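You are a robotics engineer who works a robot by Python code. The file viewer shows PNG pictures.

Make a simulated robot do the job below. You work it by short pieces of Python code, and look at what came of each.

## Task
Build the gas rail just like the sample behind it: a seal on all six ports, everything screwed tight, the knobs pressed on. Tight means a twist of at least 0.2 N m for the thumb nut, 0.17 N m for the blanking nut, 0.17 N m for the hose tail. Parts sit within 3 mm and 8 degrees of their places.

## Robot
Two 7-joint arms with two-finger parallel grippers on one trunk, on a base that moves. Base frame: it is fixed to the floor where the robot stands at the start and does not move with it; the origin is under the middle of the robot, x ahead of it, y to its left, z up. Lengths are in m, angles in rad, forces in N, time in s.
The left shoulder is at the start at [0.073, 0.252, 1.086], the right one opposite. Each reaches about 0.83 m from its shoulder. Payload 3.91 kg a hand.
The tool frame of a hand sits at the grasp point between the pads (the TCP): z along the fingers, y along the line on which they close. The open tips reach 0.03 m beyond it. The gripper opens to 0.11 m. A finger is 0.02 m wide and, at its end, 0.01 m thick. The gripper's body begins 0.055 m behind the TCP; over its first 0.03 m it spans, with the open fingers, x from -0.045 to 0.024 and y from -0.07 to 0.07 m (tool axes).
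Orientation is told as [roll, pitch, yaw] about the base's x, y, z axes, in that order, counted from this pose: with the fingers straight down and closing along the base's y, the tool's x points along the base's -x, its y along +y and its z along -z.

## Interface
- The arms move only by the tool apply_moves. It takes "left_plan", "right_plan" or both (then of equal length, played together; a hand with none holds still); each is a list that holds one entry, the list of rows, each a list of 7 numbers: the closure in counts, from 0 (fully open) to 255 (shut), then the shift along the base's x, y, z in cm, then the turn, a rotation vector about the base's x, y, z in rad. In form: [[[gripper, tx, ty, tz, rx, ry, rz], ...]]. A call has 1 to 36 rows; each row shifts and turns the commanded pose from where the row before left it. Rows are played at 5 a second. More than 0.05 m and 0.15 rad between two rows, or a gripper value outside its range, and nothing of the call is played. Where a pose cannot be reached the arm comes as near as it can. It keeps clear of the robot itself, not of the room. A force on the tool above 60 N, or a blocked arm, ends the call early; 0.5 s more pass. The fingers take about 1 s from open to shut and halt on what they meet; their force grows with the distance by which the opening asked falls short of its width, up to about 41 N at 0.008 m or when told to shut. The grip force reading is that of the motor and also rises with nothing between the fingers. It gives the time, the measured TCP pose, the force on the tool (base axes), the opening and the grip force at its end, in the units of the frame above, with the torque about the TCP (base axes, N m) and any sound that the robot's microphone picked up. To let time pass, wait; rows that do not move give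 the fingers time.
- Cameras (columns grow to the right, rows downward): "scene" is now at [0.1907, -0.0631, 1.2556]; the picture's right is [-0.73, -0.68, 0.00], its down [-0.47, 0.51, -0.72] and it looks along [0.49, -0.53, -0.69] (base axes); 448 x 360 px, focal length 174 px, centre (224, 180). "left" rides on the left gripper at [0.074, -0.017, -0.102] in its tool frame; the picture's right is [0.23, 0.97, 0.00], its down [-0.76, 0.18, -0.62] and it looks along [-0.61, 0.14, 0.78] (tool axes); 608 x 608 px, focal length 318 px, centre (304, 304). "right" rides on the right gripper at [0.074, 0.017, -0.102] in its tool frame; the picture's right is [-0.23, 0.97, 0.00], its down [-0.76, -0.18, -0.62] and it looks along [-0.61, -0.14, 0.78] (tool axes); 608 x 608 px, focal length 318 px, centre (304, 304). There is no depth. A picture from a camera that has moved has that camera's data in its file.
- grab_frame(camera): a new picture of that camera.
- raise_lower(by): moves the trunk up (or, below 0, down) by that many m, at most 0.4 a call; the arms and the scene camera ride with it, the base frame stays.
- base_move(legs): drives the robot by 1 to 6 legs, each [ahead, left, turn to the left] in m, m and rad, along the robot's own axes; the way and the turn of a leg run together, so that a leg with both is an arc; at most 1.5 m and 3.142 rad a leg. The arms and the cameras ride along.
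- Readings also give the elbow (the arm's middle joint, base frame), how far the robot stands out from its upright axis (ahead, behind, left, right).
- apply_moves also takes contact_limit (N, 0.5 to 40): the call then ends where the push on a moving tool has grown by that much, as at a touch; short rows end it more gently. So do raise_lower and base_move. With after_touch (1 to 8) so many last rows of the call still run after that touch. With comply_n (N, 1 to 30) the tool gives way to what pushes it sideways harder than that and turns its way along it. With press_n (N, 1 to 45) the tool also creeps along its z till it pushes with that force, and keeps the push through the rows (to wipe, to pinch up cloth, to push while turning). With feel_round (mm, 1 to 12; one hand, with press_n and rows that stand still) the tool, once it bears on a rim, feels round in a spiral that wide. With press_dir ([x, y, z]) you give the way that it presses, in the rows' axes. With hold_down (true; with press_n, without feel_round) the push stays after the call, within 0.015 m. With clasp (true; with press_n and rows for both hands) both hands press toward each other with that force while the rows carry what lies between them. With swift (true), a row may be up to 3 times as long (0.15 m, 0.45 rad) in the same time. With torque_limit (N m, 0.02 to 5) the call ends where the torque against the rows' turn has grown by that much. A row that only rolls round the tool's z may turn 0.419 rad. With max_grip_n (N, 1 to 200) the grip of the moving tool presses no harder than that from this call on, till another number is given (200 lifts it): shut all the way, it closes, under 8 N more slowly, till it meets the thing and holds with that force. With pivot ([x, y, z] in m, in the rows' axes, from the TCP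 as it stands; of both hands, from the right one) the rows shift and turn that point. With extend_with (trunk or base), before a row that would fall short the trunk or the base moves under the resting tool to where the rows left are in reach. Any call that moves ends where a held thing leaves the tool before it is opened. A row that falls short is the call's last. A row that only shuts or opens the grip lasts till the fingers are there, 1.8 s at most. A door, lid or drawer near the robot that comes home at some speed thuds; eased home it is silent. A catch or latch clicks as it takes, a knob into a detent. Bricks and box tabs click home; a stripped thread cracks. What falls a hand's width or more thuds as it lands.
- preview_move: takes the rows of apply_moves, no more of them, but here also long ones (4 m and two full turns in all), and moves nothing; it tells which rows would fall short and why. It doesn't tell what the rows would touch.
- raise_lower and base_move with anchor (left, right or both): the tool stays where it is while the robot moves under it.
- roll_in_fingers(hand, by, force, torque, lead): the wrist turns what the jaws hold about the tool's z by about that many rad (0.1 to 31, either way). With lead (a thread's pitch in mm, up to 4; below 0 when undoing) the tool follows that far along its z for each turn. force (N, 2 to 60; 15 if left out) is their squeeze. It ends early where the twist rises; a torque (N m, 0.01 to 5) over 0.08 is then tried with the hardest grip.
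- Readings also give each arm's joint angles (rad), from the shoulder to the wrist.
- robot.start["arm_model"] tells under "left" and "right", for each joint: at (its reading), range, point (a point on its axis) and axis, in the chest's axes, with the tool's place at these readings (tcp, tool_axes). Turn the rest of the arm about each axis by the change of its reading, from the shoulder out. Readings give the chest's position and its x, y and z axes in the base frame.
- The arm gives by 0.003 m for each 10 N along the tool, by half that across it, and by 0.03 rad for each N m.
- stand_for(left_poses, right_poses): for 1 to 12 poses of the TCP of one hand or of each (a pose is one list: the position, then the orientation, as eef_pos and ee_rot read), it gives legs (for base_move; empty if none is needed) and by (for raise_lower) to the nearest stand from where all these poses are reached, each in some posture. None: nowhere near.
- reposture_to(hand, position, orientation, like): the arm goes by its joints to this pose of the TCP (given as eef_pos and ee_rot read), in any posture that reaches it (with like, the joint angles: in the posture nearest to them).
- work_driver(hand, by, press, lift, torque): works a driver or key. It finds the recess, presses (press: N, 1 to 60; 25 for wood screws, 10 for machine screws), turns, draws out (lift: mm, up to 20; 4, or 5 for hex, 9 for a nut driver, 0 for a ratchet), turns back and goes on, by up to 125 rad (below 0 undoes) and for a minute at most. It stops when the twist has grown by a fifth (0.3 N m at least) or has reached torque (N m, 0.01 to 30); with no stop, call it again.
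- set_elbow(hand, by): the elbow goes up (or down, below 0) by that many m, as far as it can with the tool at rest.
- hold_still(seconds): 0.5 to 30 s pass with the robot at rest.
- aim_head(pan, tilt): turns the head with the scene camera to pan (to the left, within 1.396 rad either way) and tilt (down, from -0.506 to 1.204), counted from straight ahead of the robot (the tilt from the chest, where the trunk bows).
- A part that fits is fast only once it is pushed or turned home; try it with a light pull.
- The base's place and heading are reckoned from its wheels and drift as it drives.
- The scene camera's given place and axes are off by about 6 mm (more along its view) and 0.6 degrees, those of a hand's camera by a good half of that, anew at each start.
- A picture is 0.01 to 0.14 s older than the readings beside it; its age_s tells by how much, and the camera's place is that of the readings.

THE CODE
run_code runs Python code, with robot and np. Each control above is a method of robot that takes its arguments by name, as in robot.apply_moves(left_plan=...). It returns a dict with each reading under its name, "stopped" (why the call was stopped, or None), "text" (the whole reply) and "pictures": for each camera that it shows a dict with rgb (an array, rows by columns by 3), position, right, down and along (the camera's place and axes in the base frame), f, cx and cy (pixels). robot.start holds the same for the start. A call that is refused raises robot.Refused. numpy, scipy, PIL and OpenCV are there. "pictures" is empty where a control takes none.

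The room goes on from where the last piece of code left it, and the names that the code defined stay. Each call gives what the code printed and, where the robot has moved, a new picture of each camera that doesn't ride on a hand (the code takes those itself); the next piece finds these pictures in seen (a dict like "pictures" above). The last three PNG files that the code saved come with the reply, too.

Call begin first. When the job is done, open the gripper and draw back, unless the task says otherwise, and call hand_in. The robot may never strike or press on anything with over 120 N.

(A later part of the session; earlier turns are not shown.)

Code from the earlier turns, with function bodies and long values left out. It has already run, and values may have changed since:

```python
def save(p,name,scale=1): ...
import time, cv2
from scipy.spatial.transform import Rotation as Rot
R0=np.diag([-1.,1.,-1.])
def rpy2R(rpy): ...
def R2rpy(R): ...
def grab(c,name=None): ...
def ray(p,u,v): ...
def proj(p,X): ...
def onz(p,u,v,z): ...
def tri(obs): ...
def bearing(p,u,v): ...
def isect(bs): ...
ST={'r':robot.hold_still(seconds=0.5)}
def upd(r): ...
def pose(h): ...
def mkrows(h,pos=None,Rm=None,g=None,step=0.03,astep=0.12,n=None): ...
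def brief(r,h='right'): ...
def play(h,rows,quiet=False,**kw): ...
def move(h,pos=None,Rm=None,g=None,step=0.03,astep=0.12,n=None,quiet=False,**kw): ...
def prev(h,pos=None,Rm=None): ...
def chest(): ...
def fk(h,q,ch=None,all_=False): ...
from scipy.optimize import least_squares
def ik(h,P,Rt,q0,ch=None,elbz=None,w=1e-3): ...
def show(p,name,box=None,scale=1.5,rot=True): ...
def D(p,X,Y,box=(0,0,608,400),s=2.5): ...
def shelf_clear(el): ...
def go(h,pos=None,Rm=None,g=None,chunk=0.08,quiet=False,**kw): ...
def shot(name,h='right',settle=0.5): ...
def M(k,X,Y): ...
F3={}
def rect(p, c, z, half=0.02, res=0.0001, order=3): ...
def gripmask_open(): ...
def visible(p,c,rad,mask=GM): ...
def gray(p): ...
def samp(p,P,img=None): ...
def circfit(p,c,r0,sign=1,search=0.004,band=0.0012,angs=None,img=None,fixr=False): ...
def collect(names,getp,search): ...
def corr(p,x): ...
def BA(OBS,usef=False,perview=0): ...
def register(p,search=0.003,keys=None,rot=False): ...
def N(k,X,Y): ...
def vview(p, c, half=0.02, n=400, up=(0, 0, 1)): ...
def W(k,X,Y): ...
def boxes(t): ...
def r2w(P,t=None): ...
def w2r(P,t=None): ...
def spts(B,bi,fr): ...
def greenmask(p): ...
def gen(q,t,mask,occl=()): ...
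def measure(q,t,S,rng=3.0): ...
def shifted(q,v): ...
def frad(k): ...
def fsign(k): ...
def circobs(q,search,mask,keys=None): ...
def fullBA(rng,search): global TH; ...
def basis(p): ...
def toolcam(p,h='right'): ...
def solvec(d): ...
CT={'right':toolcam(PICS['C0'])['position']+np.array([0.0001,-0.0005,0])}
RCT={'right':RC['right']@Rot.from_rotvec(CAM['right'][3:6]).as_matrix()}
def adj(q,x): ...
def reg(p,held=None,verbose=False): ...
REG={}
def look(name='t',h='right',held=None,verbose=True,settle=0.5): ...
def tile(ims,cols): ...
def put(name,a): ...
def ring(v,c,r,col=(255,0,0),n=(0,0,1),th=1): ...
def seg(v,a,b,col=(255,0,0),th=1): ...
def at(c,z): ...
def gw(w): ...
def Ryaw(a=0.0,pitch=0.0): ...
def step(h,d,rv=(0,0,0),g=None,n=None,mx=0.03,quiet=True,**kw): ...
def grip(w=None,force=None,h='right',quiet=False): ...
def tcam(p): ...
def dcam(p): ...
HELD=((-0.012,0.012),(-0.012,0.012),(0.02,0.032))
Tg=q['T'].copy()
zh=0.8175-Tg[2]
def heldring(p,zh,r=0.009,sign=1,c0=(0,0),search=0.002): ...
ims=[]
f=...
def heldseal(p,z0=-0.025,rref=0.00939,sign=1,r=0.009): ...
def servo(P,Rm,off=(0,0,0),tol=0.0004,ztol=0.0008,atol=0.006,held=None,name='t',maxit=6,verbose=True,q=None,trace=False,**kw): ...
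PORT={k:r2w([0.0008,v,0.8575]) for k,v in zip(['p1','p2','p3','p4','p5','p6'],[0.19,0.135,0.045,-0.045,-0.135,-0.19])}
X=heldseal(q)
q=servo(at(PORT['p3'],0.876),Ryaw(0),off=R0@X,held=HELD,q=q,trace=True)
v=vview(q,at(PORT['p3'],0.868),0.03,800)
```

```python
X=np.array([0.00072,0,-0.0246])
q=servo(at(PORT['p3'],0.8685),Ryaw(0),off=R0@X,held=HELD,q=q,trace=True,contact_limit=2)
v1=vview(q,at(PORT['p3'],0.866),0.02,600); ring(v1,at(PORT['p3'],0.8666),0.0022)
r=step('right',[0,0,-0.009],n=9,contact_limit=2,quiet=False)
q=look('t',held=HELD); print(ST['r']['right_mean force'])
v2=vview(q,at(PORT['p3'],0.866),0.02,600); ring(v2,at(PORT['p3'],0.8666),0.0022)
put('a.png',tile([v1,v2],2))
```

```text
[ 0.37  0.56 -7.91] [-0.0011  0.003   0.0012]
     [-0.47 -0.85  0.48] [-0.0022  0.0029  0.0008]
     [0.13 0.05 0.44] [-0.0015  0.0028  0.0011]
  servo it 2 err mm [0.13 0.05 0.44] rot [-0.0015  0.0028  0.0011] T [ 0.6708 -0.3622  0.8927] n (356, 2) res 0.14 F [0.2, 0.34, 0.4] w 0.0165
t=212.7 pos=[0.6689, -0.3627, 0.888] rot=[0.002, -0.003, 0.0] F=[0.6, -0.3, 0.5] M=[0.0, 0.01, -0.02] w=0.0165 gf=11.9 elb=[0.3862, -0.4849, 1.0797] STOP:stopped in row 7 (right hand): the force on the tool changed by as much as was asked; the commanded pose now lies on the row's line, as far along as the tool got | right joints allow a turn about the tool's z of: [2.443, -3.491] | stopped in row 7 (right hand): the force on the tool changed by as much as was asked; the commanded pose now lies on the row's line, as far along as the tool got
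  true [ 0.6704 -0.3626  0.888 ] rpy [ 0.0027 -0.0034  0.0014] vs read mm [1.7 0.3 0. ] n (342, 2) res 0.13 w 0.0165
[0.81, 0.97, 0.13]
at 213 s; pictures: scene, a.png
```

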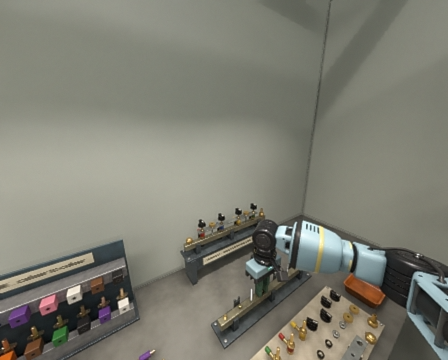

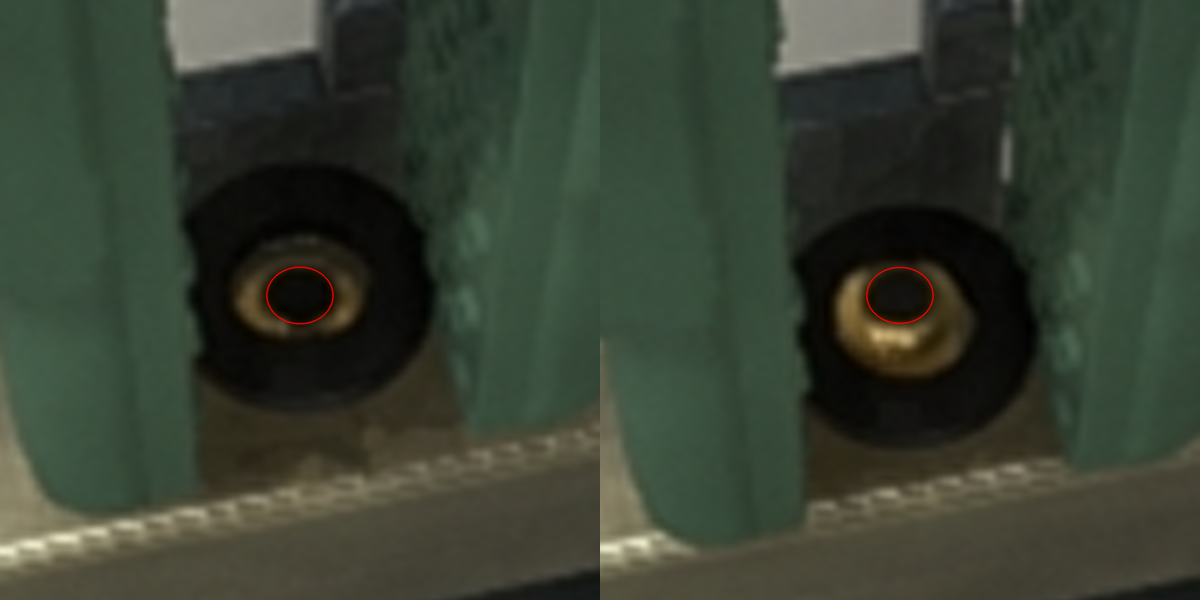

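```python
step('right',[0,0,0.0005])
grip(0.028)
step('right',[0,0,0.03],mx=0.01)
q=look('t')
def sealpic(q,k,half=0.018,n=500):
    v=vview(q,at(PORT[k],0.862),half,n); ring(v,at(PORT[k],0.8597),0.009); return v
put('a.png',tile([sealpic(q,'p3'),vview(q,at(PORT['p3'],0.862),0.018,500)],2))
```

```text
t=214.6 pos=[0.6694, -0.3641, 0.8869] rot=[0.004, -0.005, 0.002] F=[0.21, 0.36, 0.48] M=[0.03, -0.03, 0.03] w=0.0277 gf=0.0 elb=[0.3838, -0.4865, 1.0799] | right joints allow a turn about the tool's z of: [2.443, -3.491]
  true [ 0.6696 -0.3641  0.9192] rpy [ 0.0039 -0.0051  0.0011] vs read mm [1.  1.  0.8] n (482, 4) res 0.13 w 0.0277
at 216 s; pictures: scene, a.png
```

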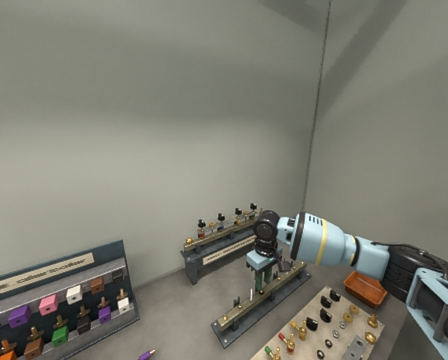

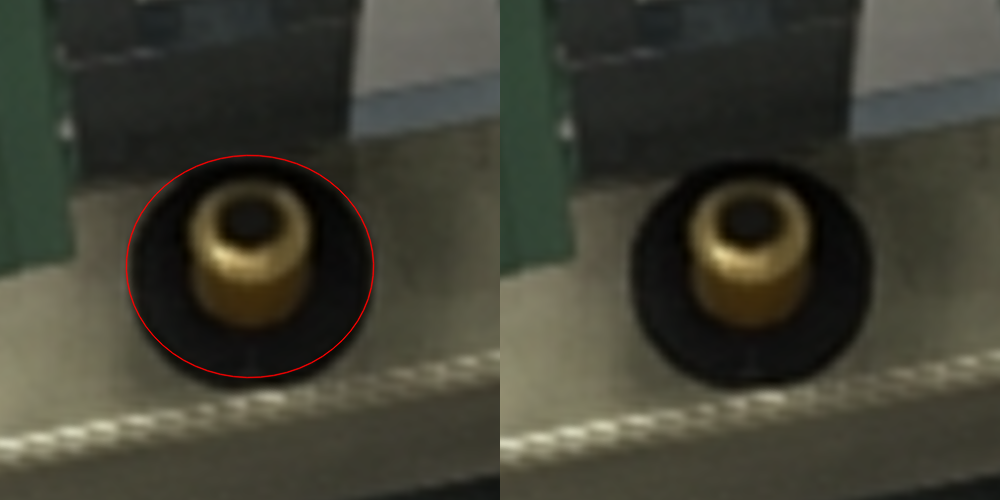

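```python
STUD={'st1':r2w([0.0008,0.09,0.8575]),'st2':r2w([0.0008,-0.09,0.8575])}
ims=[]
for k,ns in [('p1',['D1','D2','D8']),('p6',['D3','D4','D6'])]:
    for n in ns:
        v=vview(REG[n],at(PORT[k],0.863),0.012,300); ring(v,at(PORT[k],0.8575),0.004); ring(v,at(PORT[k],0.8692),0.0035,(0,0,255)); ims.append(v)
for k,ns in [('st1',['D2','D3','D8']),('st2',['D3','D4','D7'])]:
    for n in ns:
        v=vview(REG[n],at(STUD[k],0.898),0.012,300); ring(v,at(STUD[k],0.9015),0.002,(0,0,255));ring(v,at(STUD[k],0.8995),0.003); ims.append(v)
put('a.png',tile(ims,6))
def rise(z,**kw):
    p,_=pose('right')
    if z-p[2]>0.002: step('right',[0,0,z-p[2]],**kw)
ZS=[0.95]
def travel(P,Rm,g=None):
    rise(ZS[0]); return go('right',at(P,ZS[0]),Rm,g=g,quiet=True,chunk=0.25)
def pick_ring(k,zt=0.8150,force=10):
    c=F3[k]; travel(c,Ryaw(0),gw(0.028))
    step('right',[0,0,0.865-pose('right')[0][2]])
    q=servo(at(c,0.858),Ryaw(0),tol=0.001,ztol=0.002)
    q=servo(at(c,zt+0.03),Ryaw(0),tol=0.0005,ztol=0.0006,q=q,contact_limit=4)
    grip(None,force); F3.pop(k)
    step('right',[0,0,0.016],mx=0.006)
    return look('h',held=HELD)
q=pick_ring('s4'); X=heldseal(q)
v=vview(dcam(q),X,0.025,500); ring(v,X+[0,0,0.001],0.009); put('b.png',v['rgb'])
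```

```text
servo it 1 err mm [0.45 0.2  0.5 ] rot [ 0.0009 -0.0045  0.0007] T [ 0.4821 -0.3436  0.8575] n (49, 7) res 0.09 F [-0.09, -0.1, 0.05] w 0.0277
  servo it 1 err mm [-0.42 -0.16  0.41] rot [ 0.0018 -0.0043  0.0008] T [ 0.483  -0.3433  0.8446] n (37, 6) res 0.08 F [-0.38, 0.15, -0.05] w 0.0277
t=225.2 pos=[0.4834, -0.3442, 0.8446] rot=[0.0, 0.003, -0.001] F=[-0.01, 0.11, 0.19] M=[-0.03, -0.02, 0.0] w=0.0165 gf=11.1 elb=[0.264, -0.5317, 1.1419] | right joints allow a turn about the tool's z of: [2.094, -3.665]
  true [ 0.4819 -0.3439  0.861 ] rpy [-0.0007  0.004   0.0013] vs read mm [ 0.9  1.1 -0.4] n (50, 7) res 0.08 w 0.0165
  held: app [ -1.05   0.41 -25.  ] r 9.22 z by size -27.3 by y -28.1 -> [  0.48   0.06 -27.64] fit 0.14 1.00
at 227 s; pictures: scene, a.png, b.png
```

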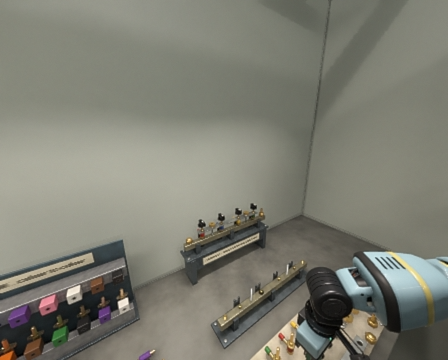

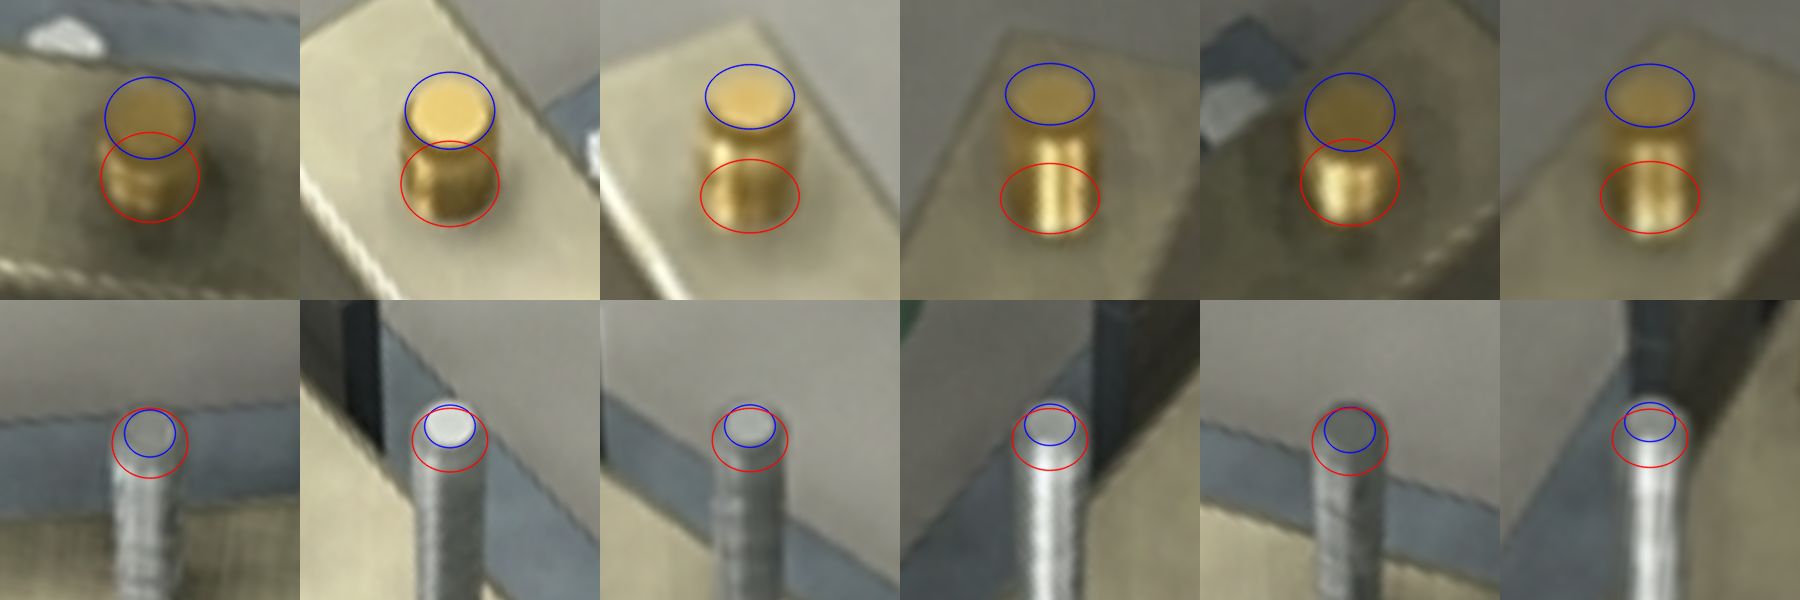

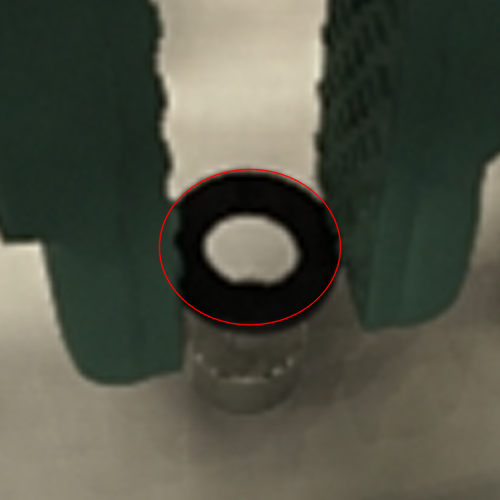

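```python
def place_seal(k,X,ztop=0.8666,Rm=None):
    P=PORT[k]; Rm=Ryaw(0) if Rm is None else Rm; off=R0@X
    travel(P,Rm)
    q=servo(at(P,0.885),Rm,off=off,held=HELD,tol=0.001,ztol=0.002)
    q=servo(at(P,ztop+0.003),Rm,off=off,held=HELD,q=q,tol=0.0004,contact_limit=2)
    v1=vview(q,at(P,ztop),0.018,500); ring(v1,at(P,ztop),0.0022 if ztop<0.868 else 0.003)
    dz=0.8885-q['T'][2]
    r=step('right',[0,0,dz],n=6,contact_limit=2.5)
    q=look('t',held=HELD); print('  stop',r['stopped'],ST['r']['right_mean force'])
    v2=vview(q,at(P,ztop),0.018,500)
    if q['T'][2]>0.8905: put('a.png',tile([v1,v2],2)); raise RuntimeError('stopped high')
    grip(0.028,quiet=True); step('right',[0,0,0.03],mx=0.01)
    q=look('t',verbose=False)
    return [v1,v2,sealpic(q,k)]
put('a.png',tile(place_seal('p4',X),3))
```

```text
servo it 2 err mm [-0.02  0.13 -0.57] rot [-0.0001 -0.0029  0.0007] T [ 0.6715 -0.4523  0.9132] n (378, 3) res 0.13 F [0.04, 0.5, -0.45] w 0.0165
  servo it 1 err mm [ 0.02  0.03 -0.18] rot [-0.0006 -0.0033  0.0002] T [ 0.6715 -0.4522  0.8974] n (370, 3) res 0.13 F [0.16, 0.06, 0.12] w 0.0165
  true [ 0.6717 -0.4527  0.8881] rpy [0.0006 0.003  0.0012] vs read mm [0.5 1.4 0.1] n (336, 3) res 0.14 w 0.0165
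  stop None [0.27, -0.06, 0.43]
at 239 s; pictures: scene, a.png
```

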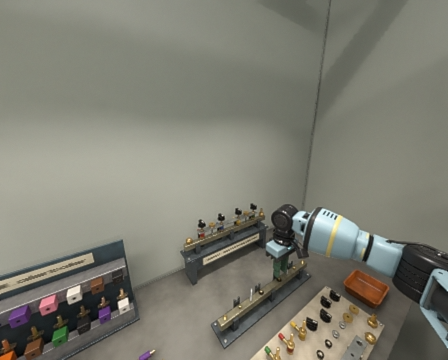

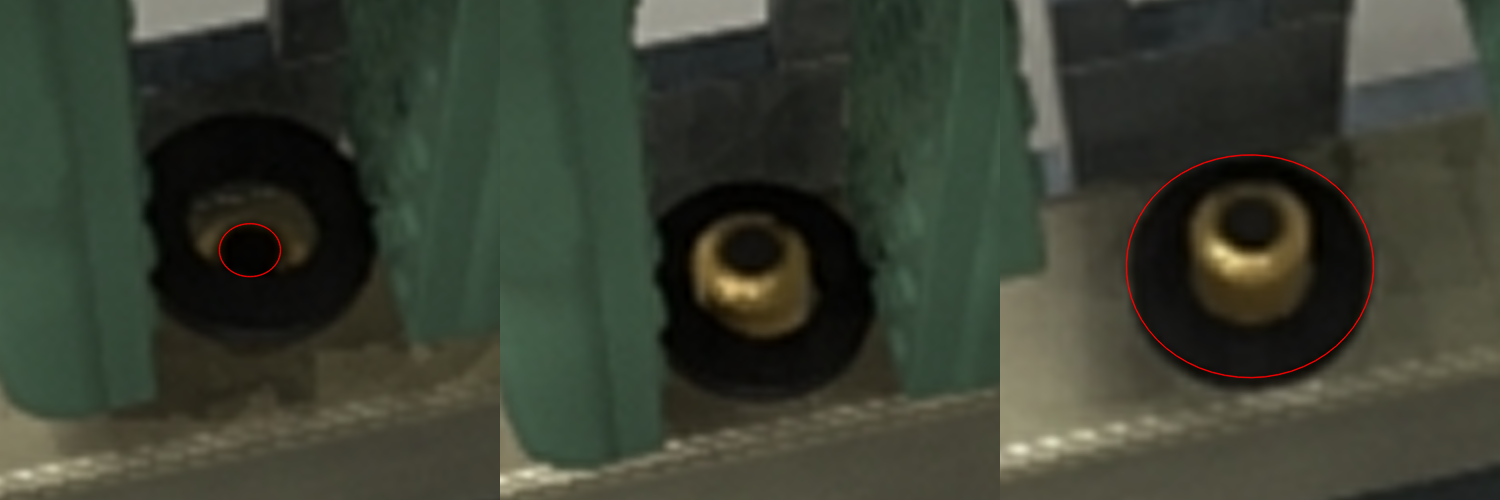

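```python
def do_seal(s,k,ztop=0.8666):
    q=pick_ring(s); X=heldseal(q)
    v=vview(dcam(q),X,0.018,500); ring(v,X+[0,0,0.001],0.009); put('a.png',v['rgb'])
    assert 0.015<q['w']<0.018 and abs(X[0])<0.003 and -0.0295<X[2]<-0.023
    put('a.png',tile([v]+place_seal(k,X,ztop),4))
do_seal('s5','p5')
```

```text
servo it 1 err mm [-0.48  0.34 -0.25] rot [ 0.0001 -0.0028  0.0006] T [ 0.4831 -0.3858  0.8583] n (40, 7) res 0.12 F [-0.03, 0.23, 0.08] w 0.0272
  servo it 1 err mm [-0.44  0.17  0.11] rot [ 0.0007 -0.0035  0.0006] T [ 0.4831 -0.3856  0.8449] n (32, 7) res 0.11 F [-0.25, -0.25, -0.67] w 0.0272
t=247.6 pos=[0.4822, -0.3867, 0.8459] rot=[0.0, 0.002, -0.001] F=[0.17, -0.01, -0.05] M=[-0.01, -0.03, -0.02] w=0.0169 gf=12.9 elb=[0.243, -0.5325, 1.1602] | right joints allow a turn about the tool's z of: [2.269, -3.665]
  true [ 0.4832 -0.3855  0.861 ] rpy [-0.0015  0.0028  0.0009] vs read mm [ 1.   0.7 -0.9] n (39, 7) res 0.11 w 0.0169
  held: app [ -0.87   0.25 -25.  ] r 9.32 z by size -25.9 by y -26.9 -> [ -0.11   0.07 -26.3 ] fit 0.14 1.00
  servo it 2 err mm [-0.38 -0.81  0.31] rot [ 0.0015 -0.0038  0.0012] T [ 0.6726 -0.5413  0.911 ] n (287, 3) res 0.15 F [-0.19, 0.05, -0.24] w 0.0169
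  servo it 1 err mm [-0.19 -0.21  0.21] rot [ 0.0004 -0.0047  0.0009] T [ 0.6724 -0.542   0.8957] n (263, 2) res 0.19 F [0.15, -0.3, -0.17] w 0.0169
  true [ 0.6721 -0.5422  0.8891] rpy [-0.0014  0.0026  0.0005] vs read mm [1.3 1.9 0.3] n (236, 2) res 0.16 w 0.0169
  stop None [0.24, -0.03, 0.12]
at 261 s; pictures: scene, a.png
```

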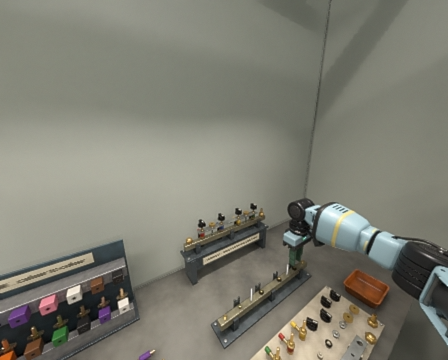

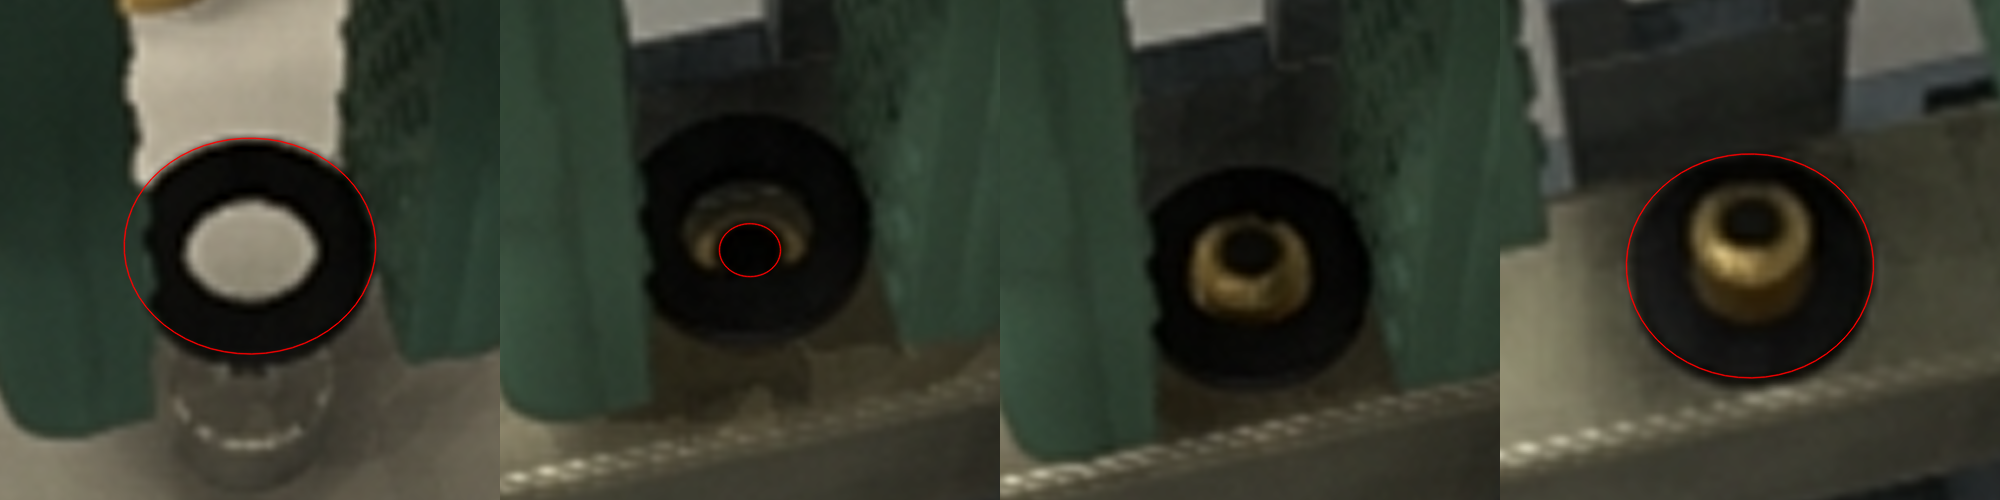

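```python
do_seal('s6','p6',0.8692)
print(ST['r']['right_joint angles'],ST['r']['chest position'])
```

```text
servo it 3 err mm [ 0.7  -0.09 -0.34] rot [-0.0027  0.0038  0.001 ] T [ 0.482  -0.4273  0.8583] n (43, 6) res 0.12 F [0.1, -0.13, 0.38] w 0.0277
  servo it 4 err mm [-0.05  0.49 -0.17] rot [-0.0029  0.0032  0.0008] T [ 0.4828 -0.4279  0.8452] n (40, 6) res 0.19 F [-0.02, 0.24, -0.32] w 0.0277
t=275.5 pos=[0.4812, -0.4284, 0.8453] rot=[0.003, -0.004, -0.001] F=[-0.19, 0.09, -0.02] M=[0.0, 0.0, 0.0] w=0.0166 gf=11.9 elb=[0.2269, -0.5332, 1.1788] | right joints allow a turn about the tool's z of: [2.443, -3.491]
  true [ 0.4824 -0.4284  0.8597] rpy [ 0.0022 -0.005   0.001 ] vs read mm [-0.4 -1.6 -1.1] n (44, 6) res 0.11 w 0.0166
  held: app [ -0.5    0.22 -25.  ] r 9.31 z by size -26.1 by y -26.6 -> [  0.29   0.04 -26.34] fit 0.10 0.98
  servo it 1 err mm [-0.63  0.42  0.69] rot [ 0.0044 -0.0015  0.0008] T [ 0.6725 -0.5975  0.9107] n (237, 2) res 0.16 F [0.03, 0.1, -0.16] w 0.0166
  servo it 2 err mm [ 0.02 -0.06 -0.37] rot [-0.0034  0.0032  0.0011] T [ 0.6717 -0.5972  0.8989] n (223, 2) res 0.19 F [-0.03, 0.25, 0.04] w 0.0166
  true [ 0.6719 -0.5981  0.8885] rpy [ 0.0034 -0.0024  0.0005] vs read mm [0.5 2.1 0.2] n (196, 2) res 0.17 w 0.0166
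  stop None [-0.05, 0.14, 0.15]
[1.501, 1.157, -0.901, 0.974, 1.299, -1.625, -0.26] [0.2163, 0.0536, 1.1655]
at 290 s; pictures: scene, a.png
```

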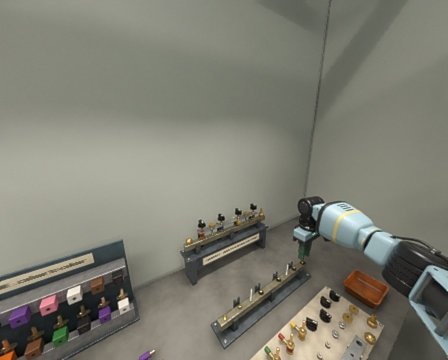

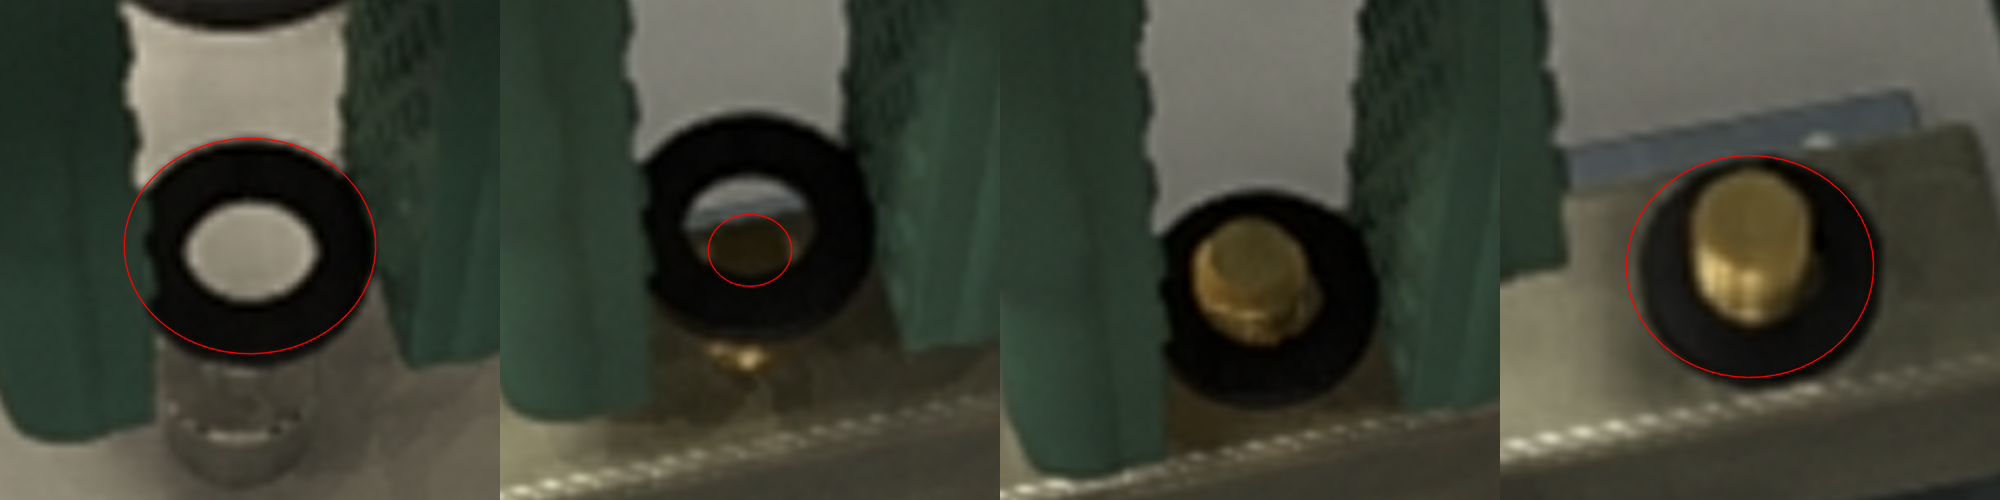

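```python
do_seal('s1','p1',0.8692)
```

```text
servo it 1 err mm [ 0.65  0.08 -0.54] rot [0.0001 0.0008 0.0011] T [ 0.4816 -0.2176  0.8585] n (41, 4) res 0.09 F [0.0, -0.27, 0.1] w 0.028
  servo it 6 err mm [ 0.47  0.15 -0.25] rot [0.0006 0.0005 0.0017] T [ 0.4818 -0.2177  0.8452] n (37, 5) res 0.17 F [0.07, 0.0, -0.06] w 0.028
t=305.7 pos=[0.4809, -0.2185, 0.8449] rot=[0.0, 0.001, -0.001] F=[-0.09, 0.13, 0.03] M=[-0.03, 0.01, -0.02] w=0.0167 gf=11.8 elb=[0.3455, -0.496, 1.0524] | right joints allow a turn about the tool's z of: [2.094, -4.189]
  true [ 0.4815 -0.218   0.8608] rpy [ 0.0025 -0.001  -0.0003] vs read mm [-0.1  0.2  0.2] n (45, 3) res 0.22 w 0.0167
  held: app [ -0.5    0.49 -25.  ] r 9.17 z by size -28.2 by y -28.7 -> [  1.46   0.04 -28.37] fit 0.10 1.00
  servo it 1 err mm [ 0.88  0.19 -0.98] rot [0.002  0.0037 0.002 ] T [ 0.669  -0.2173  0.9143] n (334, 3) res 0.13 F [0.14, -0.24, 0.2] w 0.0167
  servo it 1 err mm [-0.18 -0.01  0.47] rot [0.0011 0.0045 0.0021] T [ 0.67   -0.2171  0.9001] n (301, 2) res 0.14 F [0.33, 0.0, -0.26] w 0.0167
  true [ 0.6704 -0.2165  0.8881] rpy [-0.0015 -0.0038 -0.0004] vs read mm [1.2 1.7 0.8] n (237, 2) res 0.14 w 0.0167
  stop None [0.02, -0.5, -0.35]
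at 318 s; pictures: scene, a.png
```

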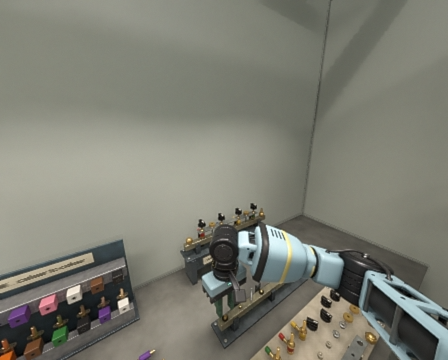

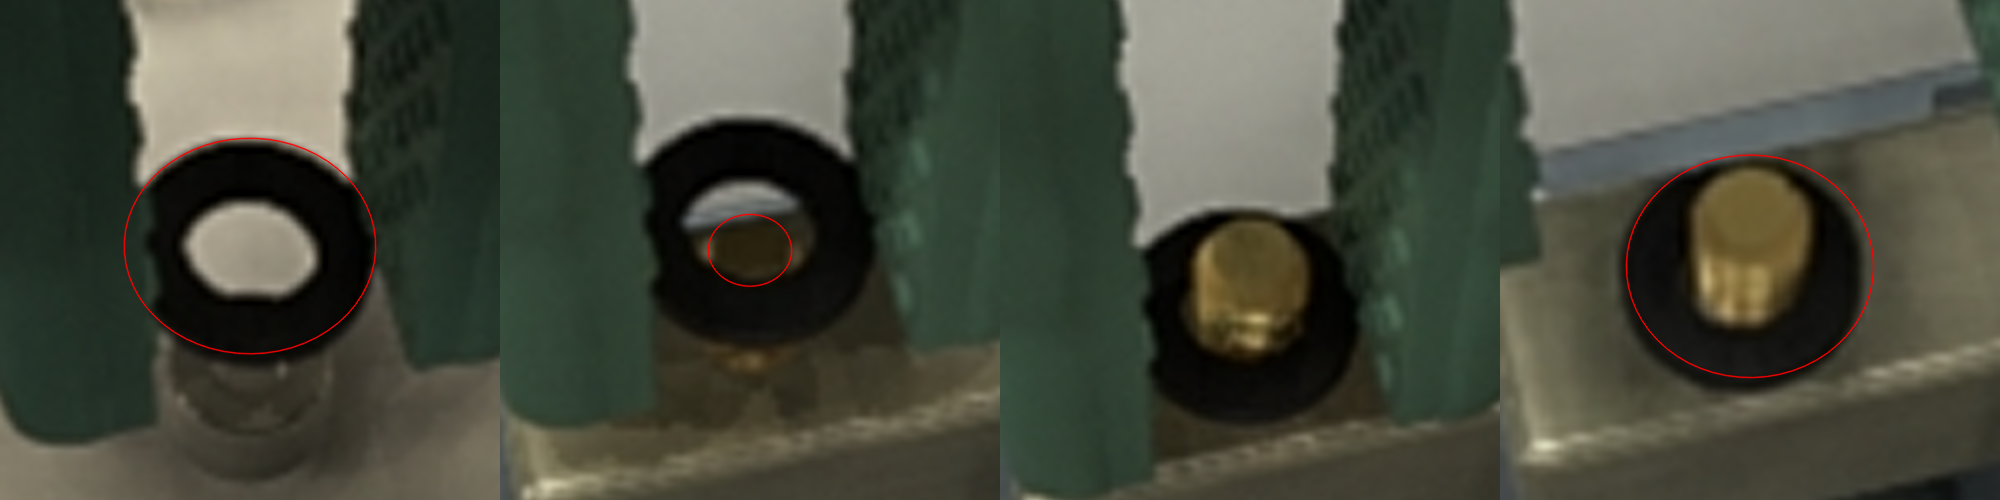

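```python
def cylpts(c,n,r,h):
    n=np.array(n,float);n/=np.linalg.norm(n); a=np.cross(n,[0,1,0.01]);a/=np.linalg.norm(a);b=np.cross(n,a)
    t=np.linspace(0,2*np.pi,72,endpoint=False); C=r*(np.outer(np.cos(t),a)+np.outer(np.sin(t),b))
    return np.vstack([c+C+n*h/2,c+C-n*h/2])
DIRS=np.stack([np.cos(np.linspace(0,2*np.pi,36,endpoint=False)),np.sin(np.linspace(0,2*np.pi,36,endpoint=False))])
def blob(v,thr):
    g=v['rgb'].astype(float).mean(2); m=(g<thr).astype(np.uint8)
    m=cv2.morphologyEx(m,cv2.MORPH_OPEN,np.ones((7,7),np.uint8))
    n,lab,st,cen=cv2.connectedComponentsWithStats(m); k=1+np.argmax(st[1:,4]); yy,xx=np.nonzero(lab==k)
    return np.stack([xx+.5,yy+.5],1)
V2=[vview(REG[n],[0.496,-0.260,0.812],0.016,400) for n in ['E1','C8','C10','C9','C11','D8','C4','D0']]
SUP=[(blob(v,72)@DIRS).max(0) for v in V2]
def f(x): return np.concatenate([(proj(v,cylpts(x[:3],[x[3],x[4],1],0.009+x[5],0.002))@DIRS).max(0)-s for v,s in zip(V2[:7],SUP)])
s=least_squares(f,[0.496,-0.26,0.812,0.5,0,0],loss='soft_l1',f_scale=2,x_scale=[.001,.001,.001,.1,.1,.001]); print(s.x,np.median(np.abs(s.fun)))
S2c=s.x[:3]; S2n=np.array([s.x[3],s.x[4],1]);S2n/=np.linalg.norm(S2n); print(S2n,np.degrees(np.arccos(S2n[2])),np.degrees(np.arctan2(S2n[1],S2n[0])))
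for v in V2: ring(v,S2c+0.001*S2n,0.009,n=S2n); ring(v,S2c+0.001*S2n,0.0048,n=S2n)
put('a.png',tile(V2,4))
```

```text
[ 0.4951 -0.2621  0.8125  0.4876 -0.1854 -0.0001] 3.3793344842038806
[ 0.4323 -0.1643  0.8866] 27.548267259417948 -20.81326894639141
at 318 s; pictures: a.png
```

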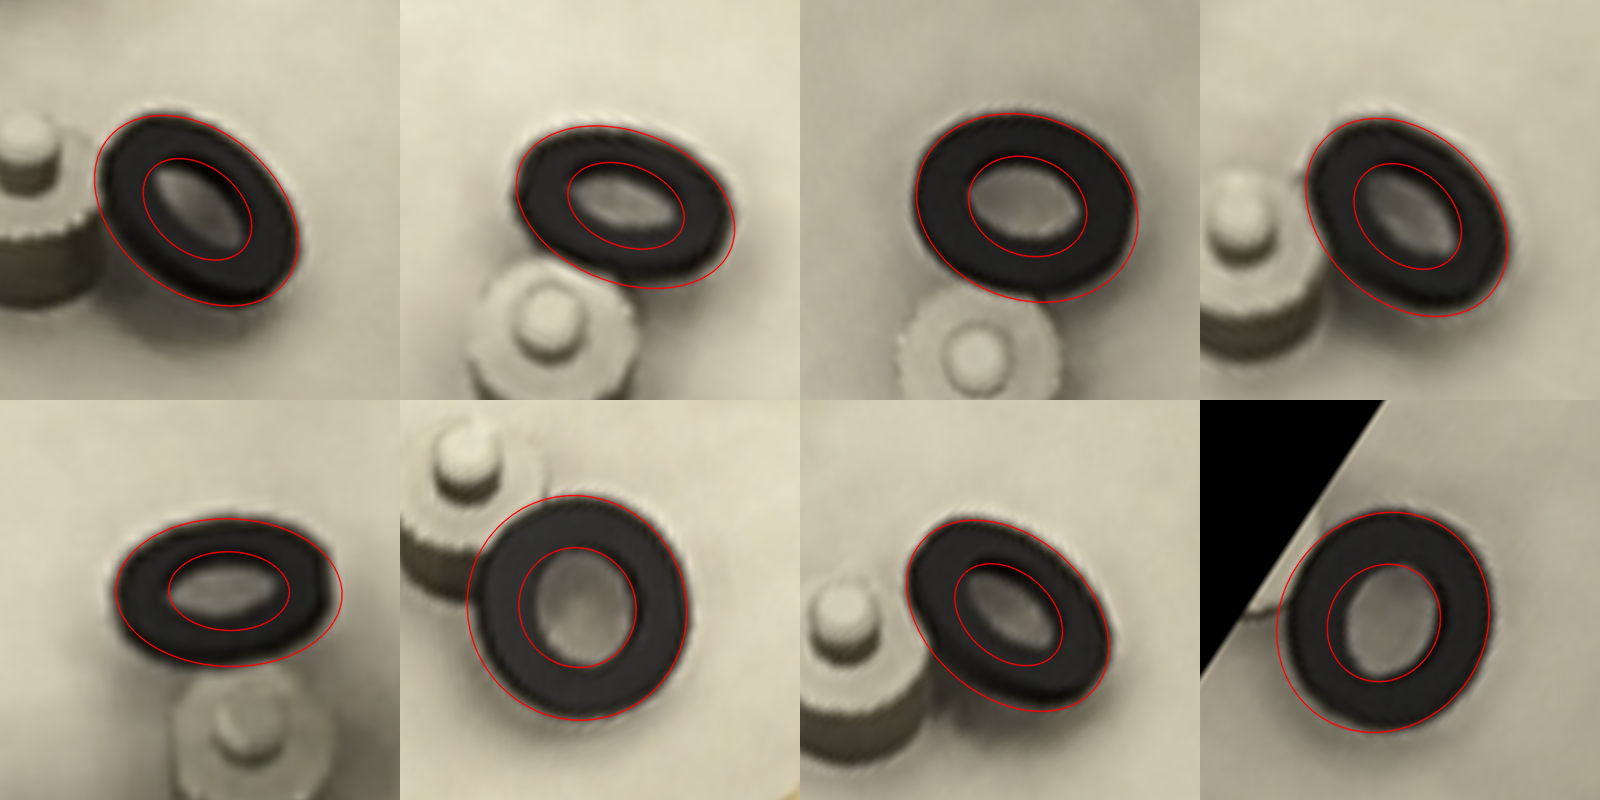

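```python
V2=[vview(REG[n],[0.496,-0.260,0.812],0.016,400) for n in ['E1','C8','C10','C9','C11','D8','C4','D0']]
def blob2(v):
    a=cv2.GaussianBlur(v['rgb'],(0,0),2).astype(float); g=a.mean(2); m=((g<85)&(a[...,0]-a[...,2]<0.16*g)).astype(np.uint8)
    m=cv2.morphologyEx(m,cv2.MORPH_OPEN,np.ones((9,9),np.uint8))
    n,lab,st,cen=cv2.connectedComponentsWithStats(m); k=1+np.argmax(st[1:,4]); yy,xx=np.nonzero(lab==k)
    return np.stack([xx+.5,yy+.5],1)
SUP=[(blob2(v)@DIRS).max(0) for v in V2]
s=least_squares(f,[0.496,-0.26,0.812,0.5,0,0],loss='cauchy',f_scale=1.5,x_scale=[.001,.001,.001,.1,.1,.001]); print(s.x,np.median(np.abs(s.fun)))
S2c=s.x[:3]; S2n=np.array([s.x[3],s.x[4],1]);S2n/=np.linalg.norm(S2n); print(S2n,np.degrees(np.arccos(S2n[2])),np.degrees(np.arctan2(S2n[1],S2n[0])))
for v in V2: ring(v,S2c+0.001*S2n,0.009,n=S2n); ring(v,S2c+0.001*S2n,0.0048,n=S2n)
put('a.png',tile(V2,4))
```

```text
[ 0.4959 -0.2616  0.8126  0.7286 -0.0382 -0.0013] 2.224654746308488
[ 0.5886 -0.0308  0.8078] 36.11545946425644 -2.9996220533389475
at 318 s; pictures: a.png
```

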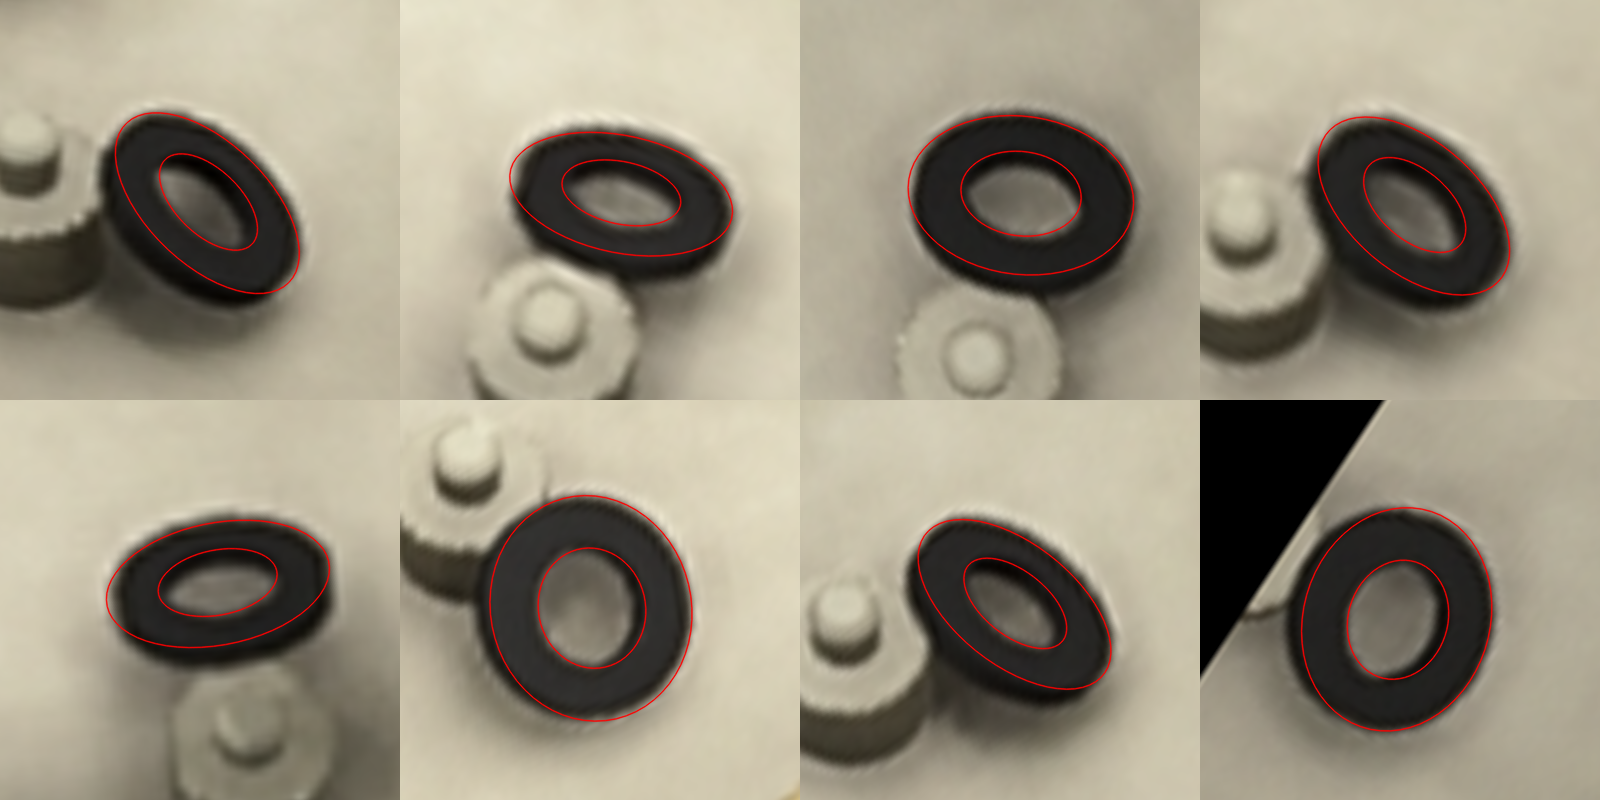

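```python
S2c=np.array([0.4957,-0.2619,0.8126]); Rm=Ryaw(-0.18)
travel(S2c,Rm,gw(0.028))
step('right',[0,0,0.868-pose('right')[0][2]])
q=servo(at(S2c,0.86),Rm,tol=0.001,ztol=0.002)
v0=vview(q,S2c,0.025,500)
q=servo(at(S2c,0.8395),Rm,tol=0.0005,ztol=0.0006,q=q,contact_limit=3)
v1=vview(q,S2c,0.025,500)
put('a.png',tile([v0,v1],2))
```

```text
servo it 1 err mm [-0.05  0.19 -0.81] rot [-0.0028  0.0028 -0.0033] T [ 0.4958 -0.2621  0.8608] n (54, 3) res 0.08 F [-0.17, -0.41, 0.26] w 0.0277
STOP in servo stopped in row 1 (right hand): the force on the tool changed by as much as was asked; the commanded pose now lies on the row's line, as far along as the tool got
  servo it 2 err mm [-0.14 -0.47 -1.09] rot [-0.0041 -0.003   0.0054] T [ 0.4958 -0.2614  0.8406] n (46, 3) res 0.06 F [0.04, -0.11, 0.51] w 0.0277
at 328 s; pictures: scene, a.png
```

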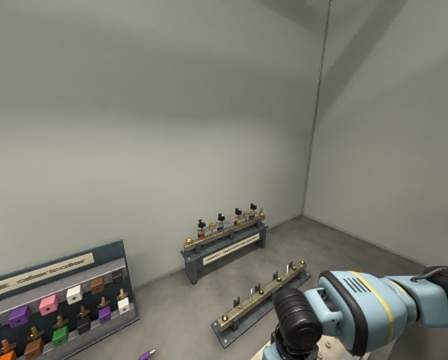

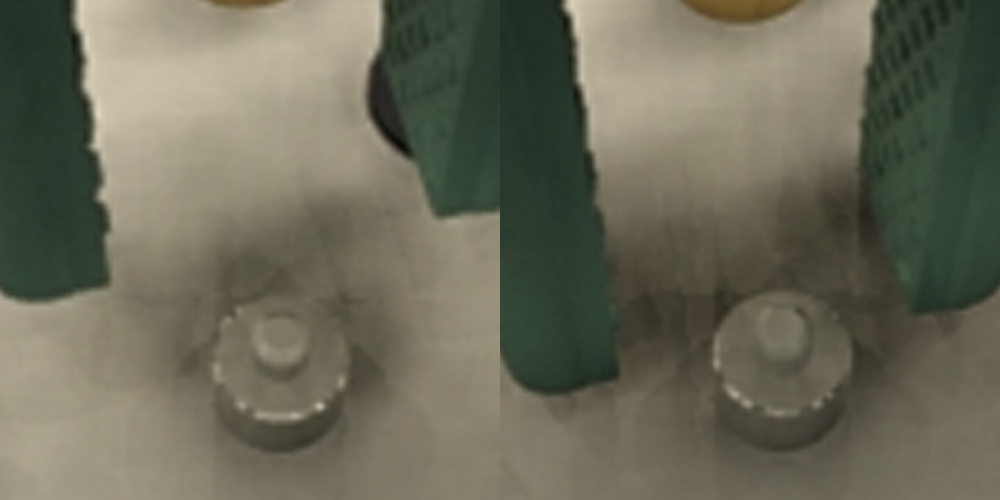

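```python
step('right',[0,0,0.04],mx=0.01)
step('right',[0,0,0],g=gw(0.06))
q=servo([0.505,-0.275,0.91],Ryaw(0),tol=0.002,ztol=0.003)
show(q,'a.png',(0,0,608,400),2.5)
```

```text
servo it 3 err mm [ 0.47 -0.27  0.51] rot [-0.0009  0.0021 -0.0019] T [ 0.5045 -0.2747  0.9095] n (94, 4) res 0.06 F [0.51, -0.23, -0.3] w 0.0597
at 334 s; pictures: scene, a.png
```

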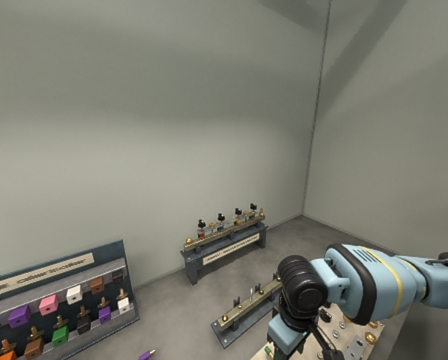

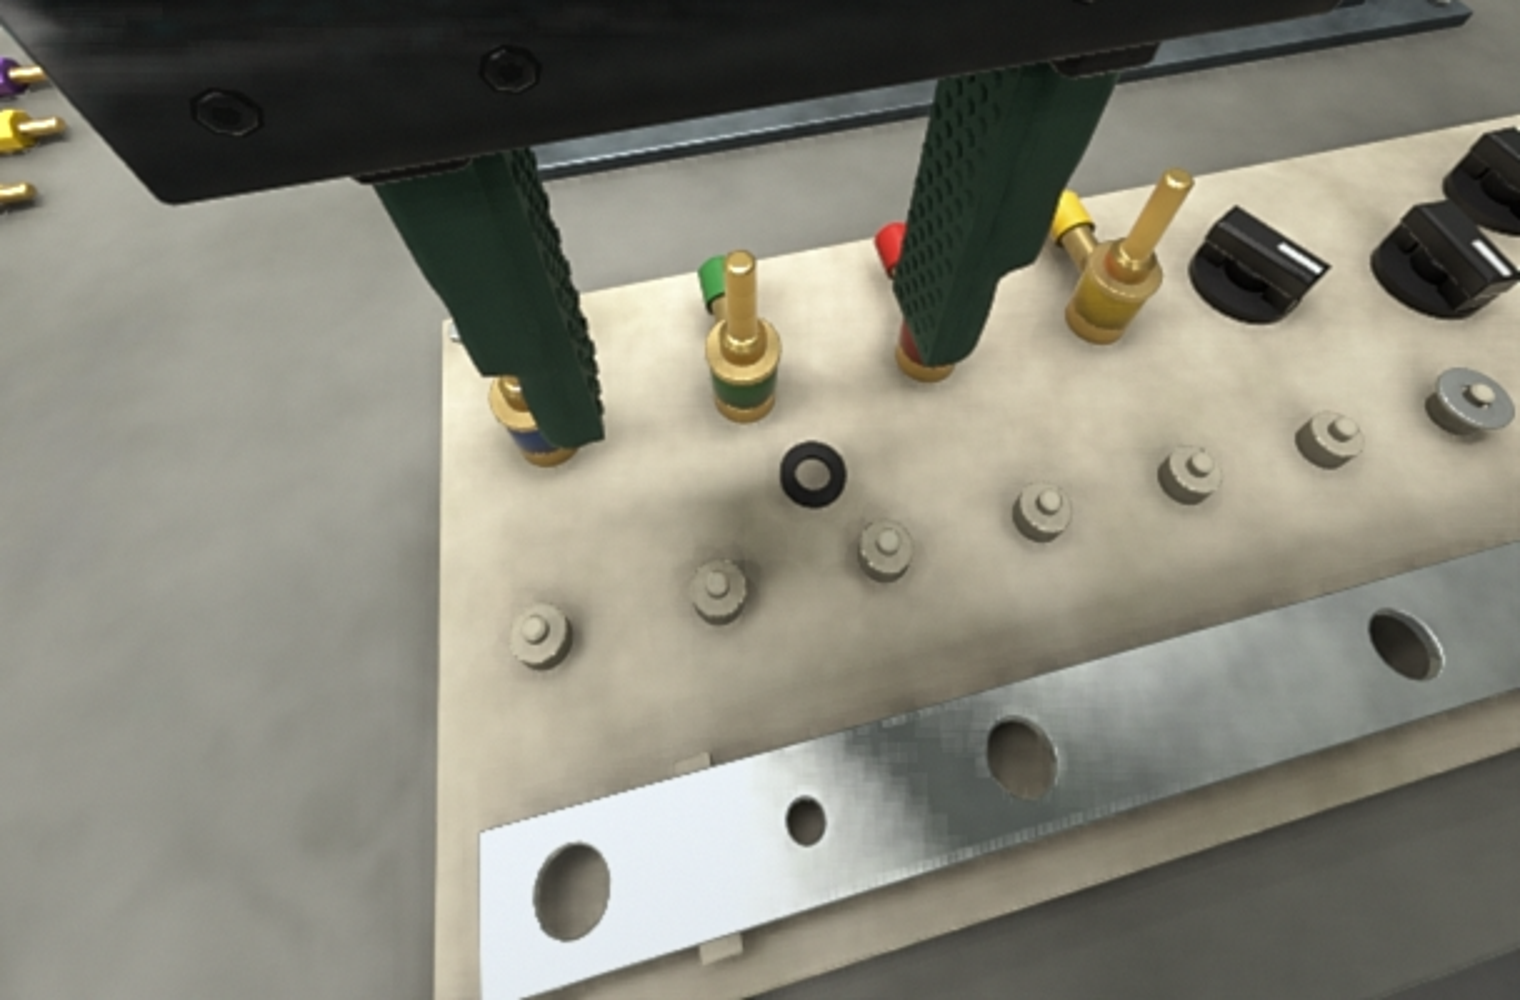

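```python
c=onz(q,608-812/2.5,400-474/2.5,0.8085); f=circfit(q,c,0.009,1,0.002); print(f); c=f[0]
for i,y in enumerate([0.1899,0.148,0.106,0.064,0.022,-0.020]): print(r2w([-0.1883,y,0.8165]))
q=servo(at(c,0.865),Ryaw(0),tol=0.001,ztol=0.002,q=q)
grip(0.028,quiet=True)
q=servo(at(c,0.845),Ryaw(0),tol=0.0005,ztol=0.001,atol=0.004,contact_limit=3)
f=circfit(q,c,0.009,1,0.002); print(f)
v0=vview(q,c,0.025,500); ring(v0,at(c,0.8095),0.009)
r=step('right',[0,0,-0.010],n=14,contact_limit=2.0,quiet=False)
q=look('t'); print(ST['r']['right_mean force'])
v1=vview(q,c,0.025,500)
put('a.png',tile([v0,v1],2))
```

```text
(array([ 0.5069, -0.2899,  0.8085]), np.float64(0.009099705071980511), 0.00010283470964553461, 1.0)
[ 0.4823 -0.2176  0.8165]
[ 0.4824 -0.2595  0.8165]
[ 0.4825 -0.3015  0.8165]
[ 0.4826 -0.3435  0.8165]
[ 0.4826 -0.3855  0.8165]
[ 0.4827 -0.4275  0.8165]
  servo it 2 err mm [-0.65 -0.14 -0.81] rot [-0.002   0.0016 -0.0027] T [ 0.5075 -0.2897  0.8658] n (75, 2) res 0.08 F [-0.26, 0.0, -0.04] w 0.0597
  servo it 6 err mm [-0.25  0.01  0.02] rot [ 0.004  -0.0019 -0.0025] T [ 0.5071 -0.2899  0.845 ] n (41, 2) res 0.05 F [0.02, 0.19, 0.23] w 0.0284
(array([ 0.507 , -0.2899,  0.8085]), np.float64(0.0092656475258821), 0.0001508014249944241, 1.0)
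t=351.0 pos=[0.5067, -0.29, 0.8377] rot=[-0.002, 0.0, 0.004] F=[0.2, -0.5, -0.1] M=[0.0, -0.03, 0.03] w=0.0284 gf=0.0 elb=[0.3063, -0.5169, 1.0885] STOP:stopped in row 13 (right hand): the force on the tool changed by as much as was asked; the commanded pose now lies on the row's line, as far along as the tool got | right joints allow a turn about the tool's z of: [2.094, -3.84] | stopped in row 13 (right hand): the force on the tool changed by as much as was asked; the commanded pose now lies on the row's line, as far along as the tool got
  true [ 0.5074 -0.2901  0.8382] rpy [-0.0051  0.0013  0.005 ] vs read mm [ 0.7 -0.1  0.5] n (36, 2) res 0.10 w 0.0284
[-0.25, -0.26, 0.13]
at 351 s; pictures: scene, a.png
```

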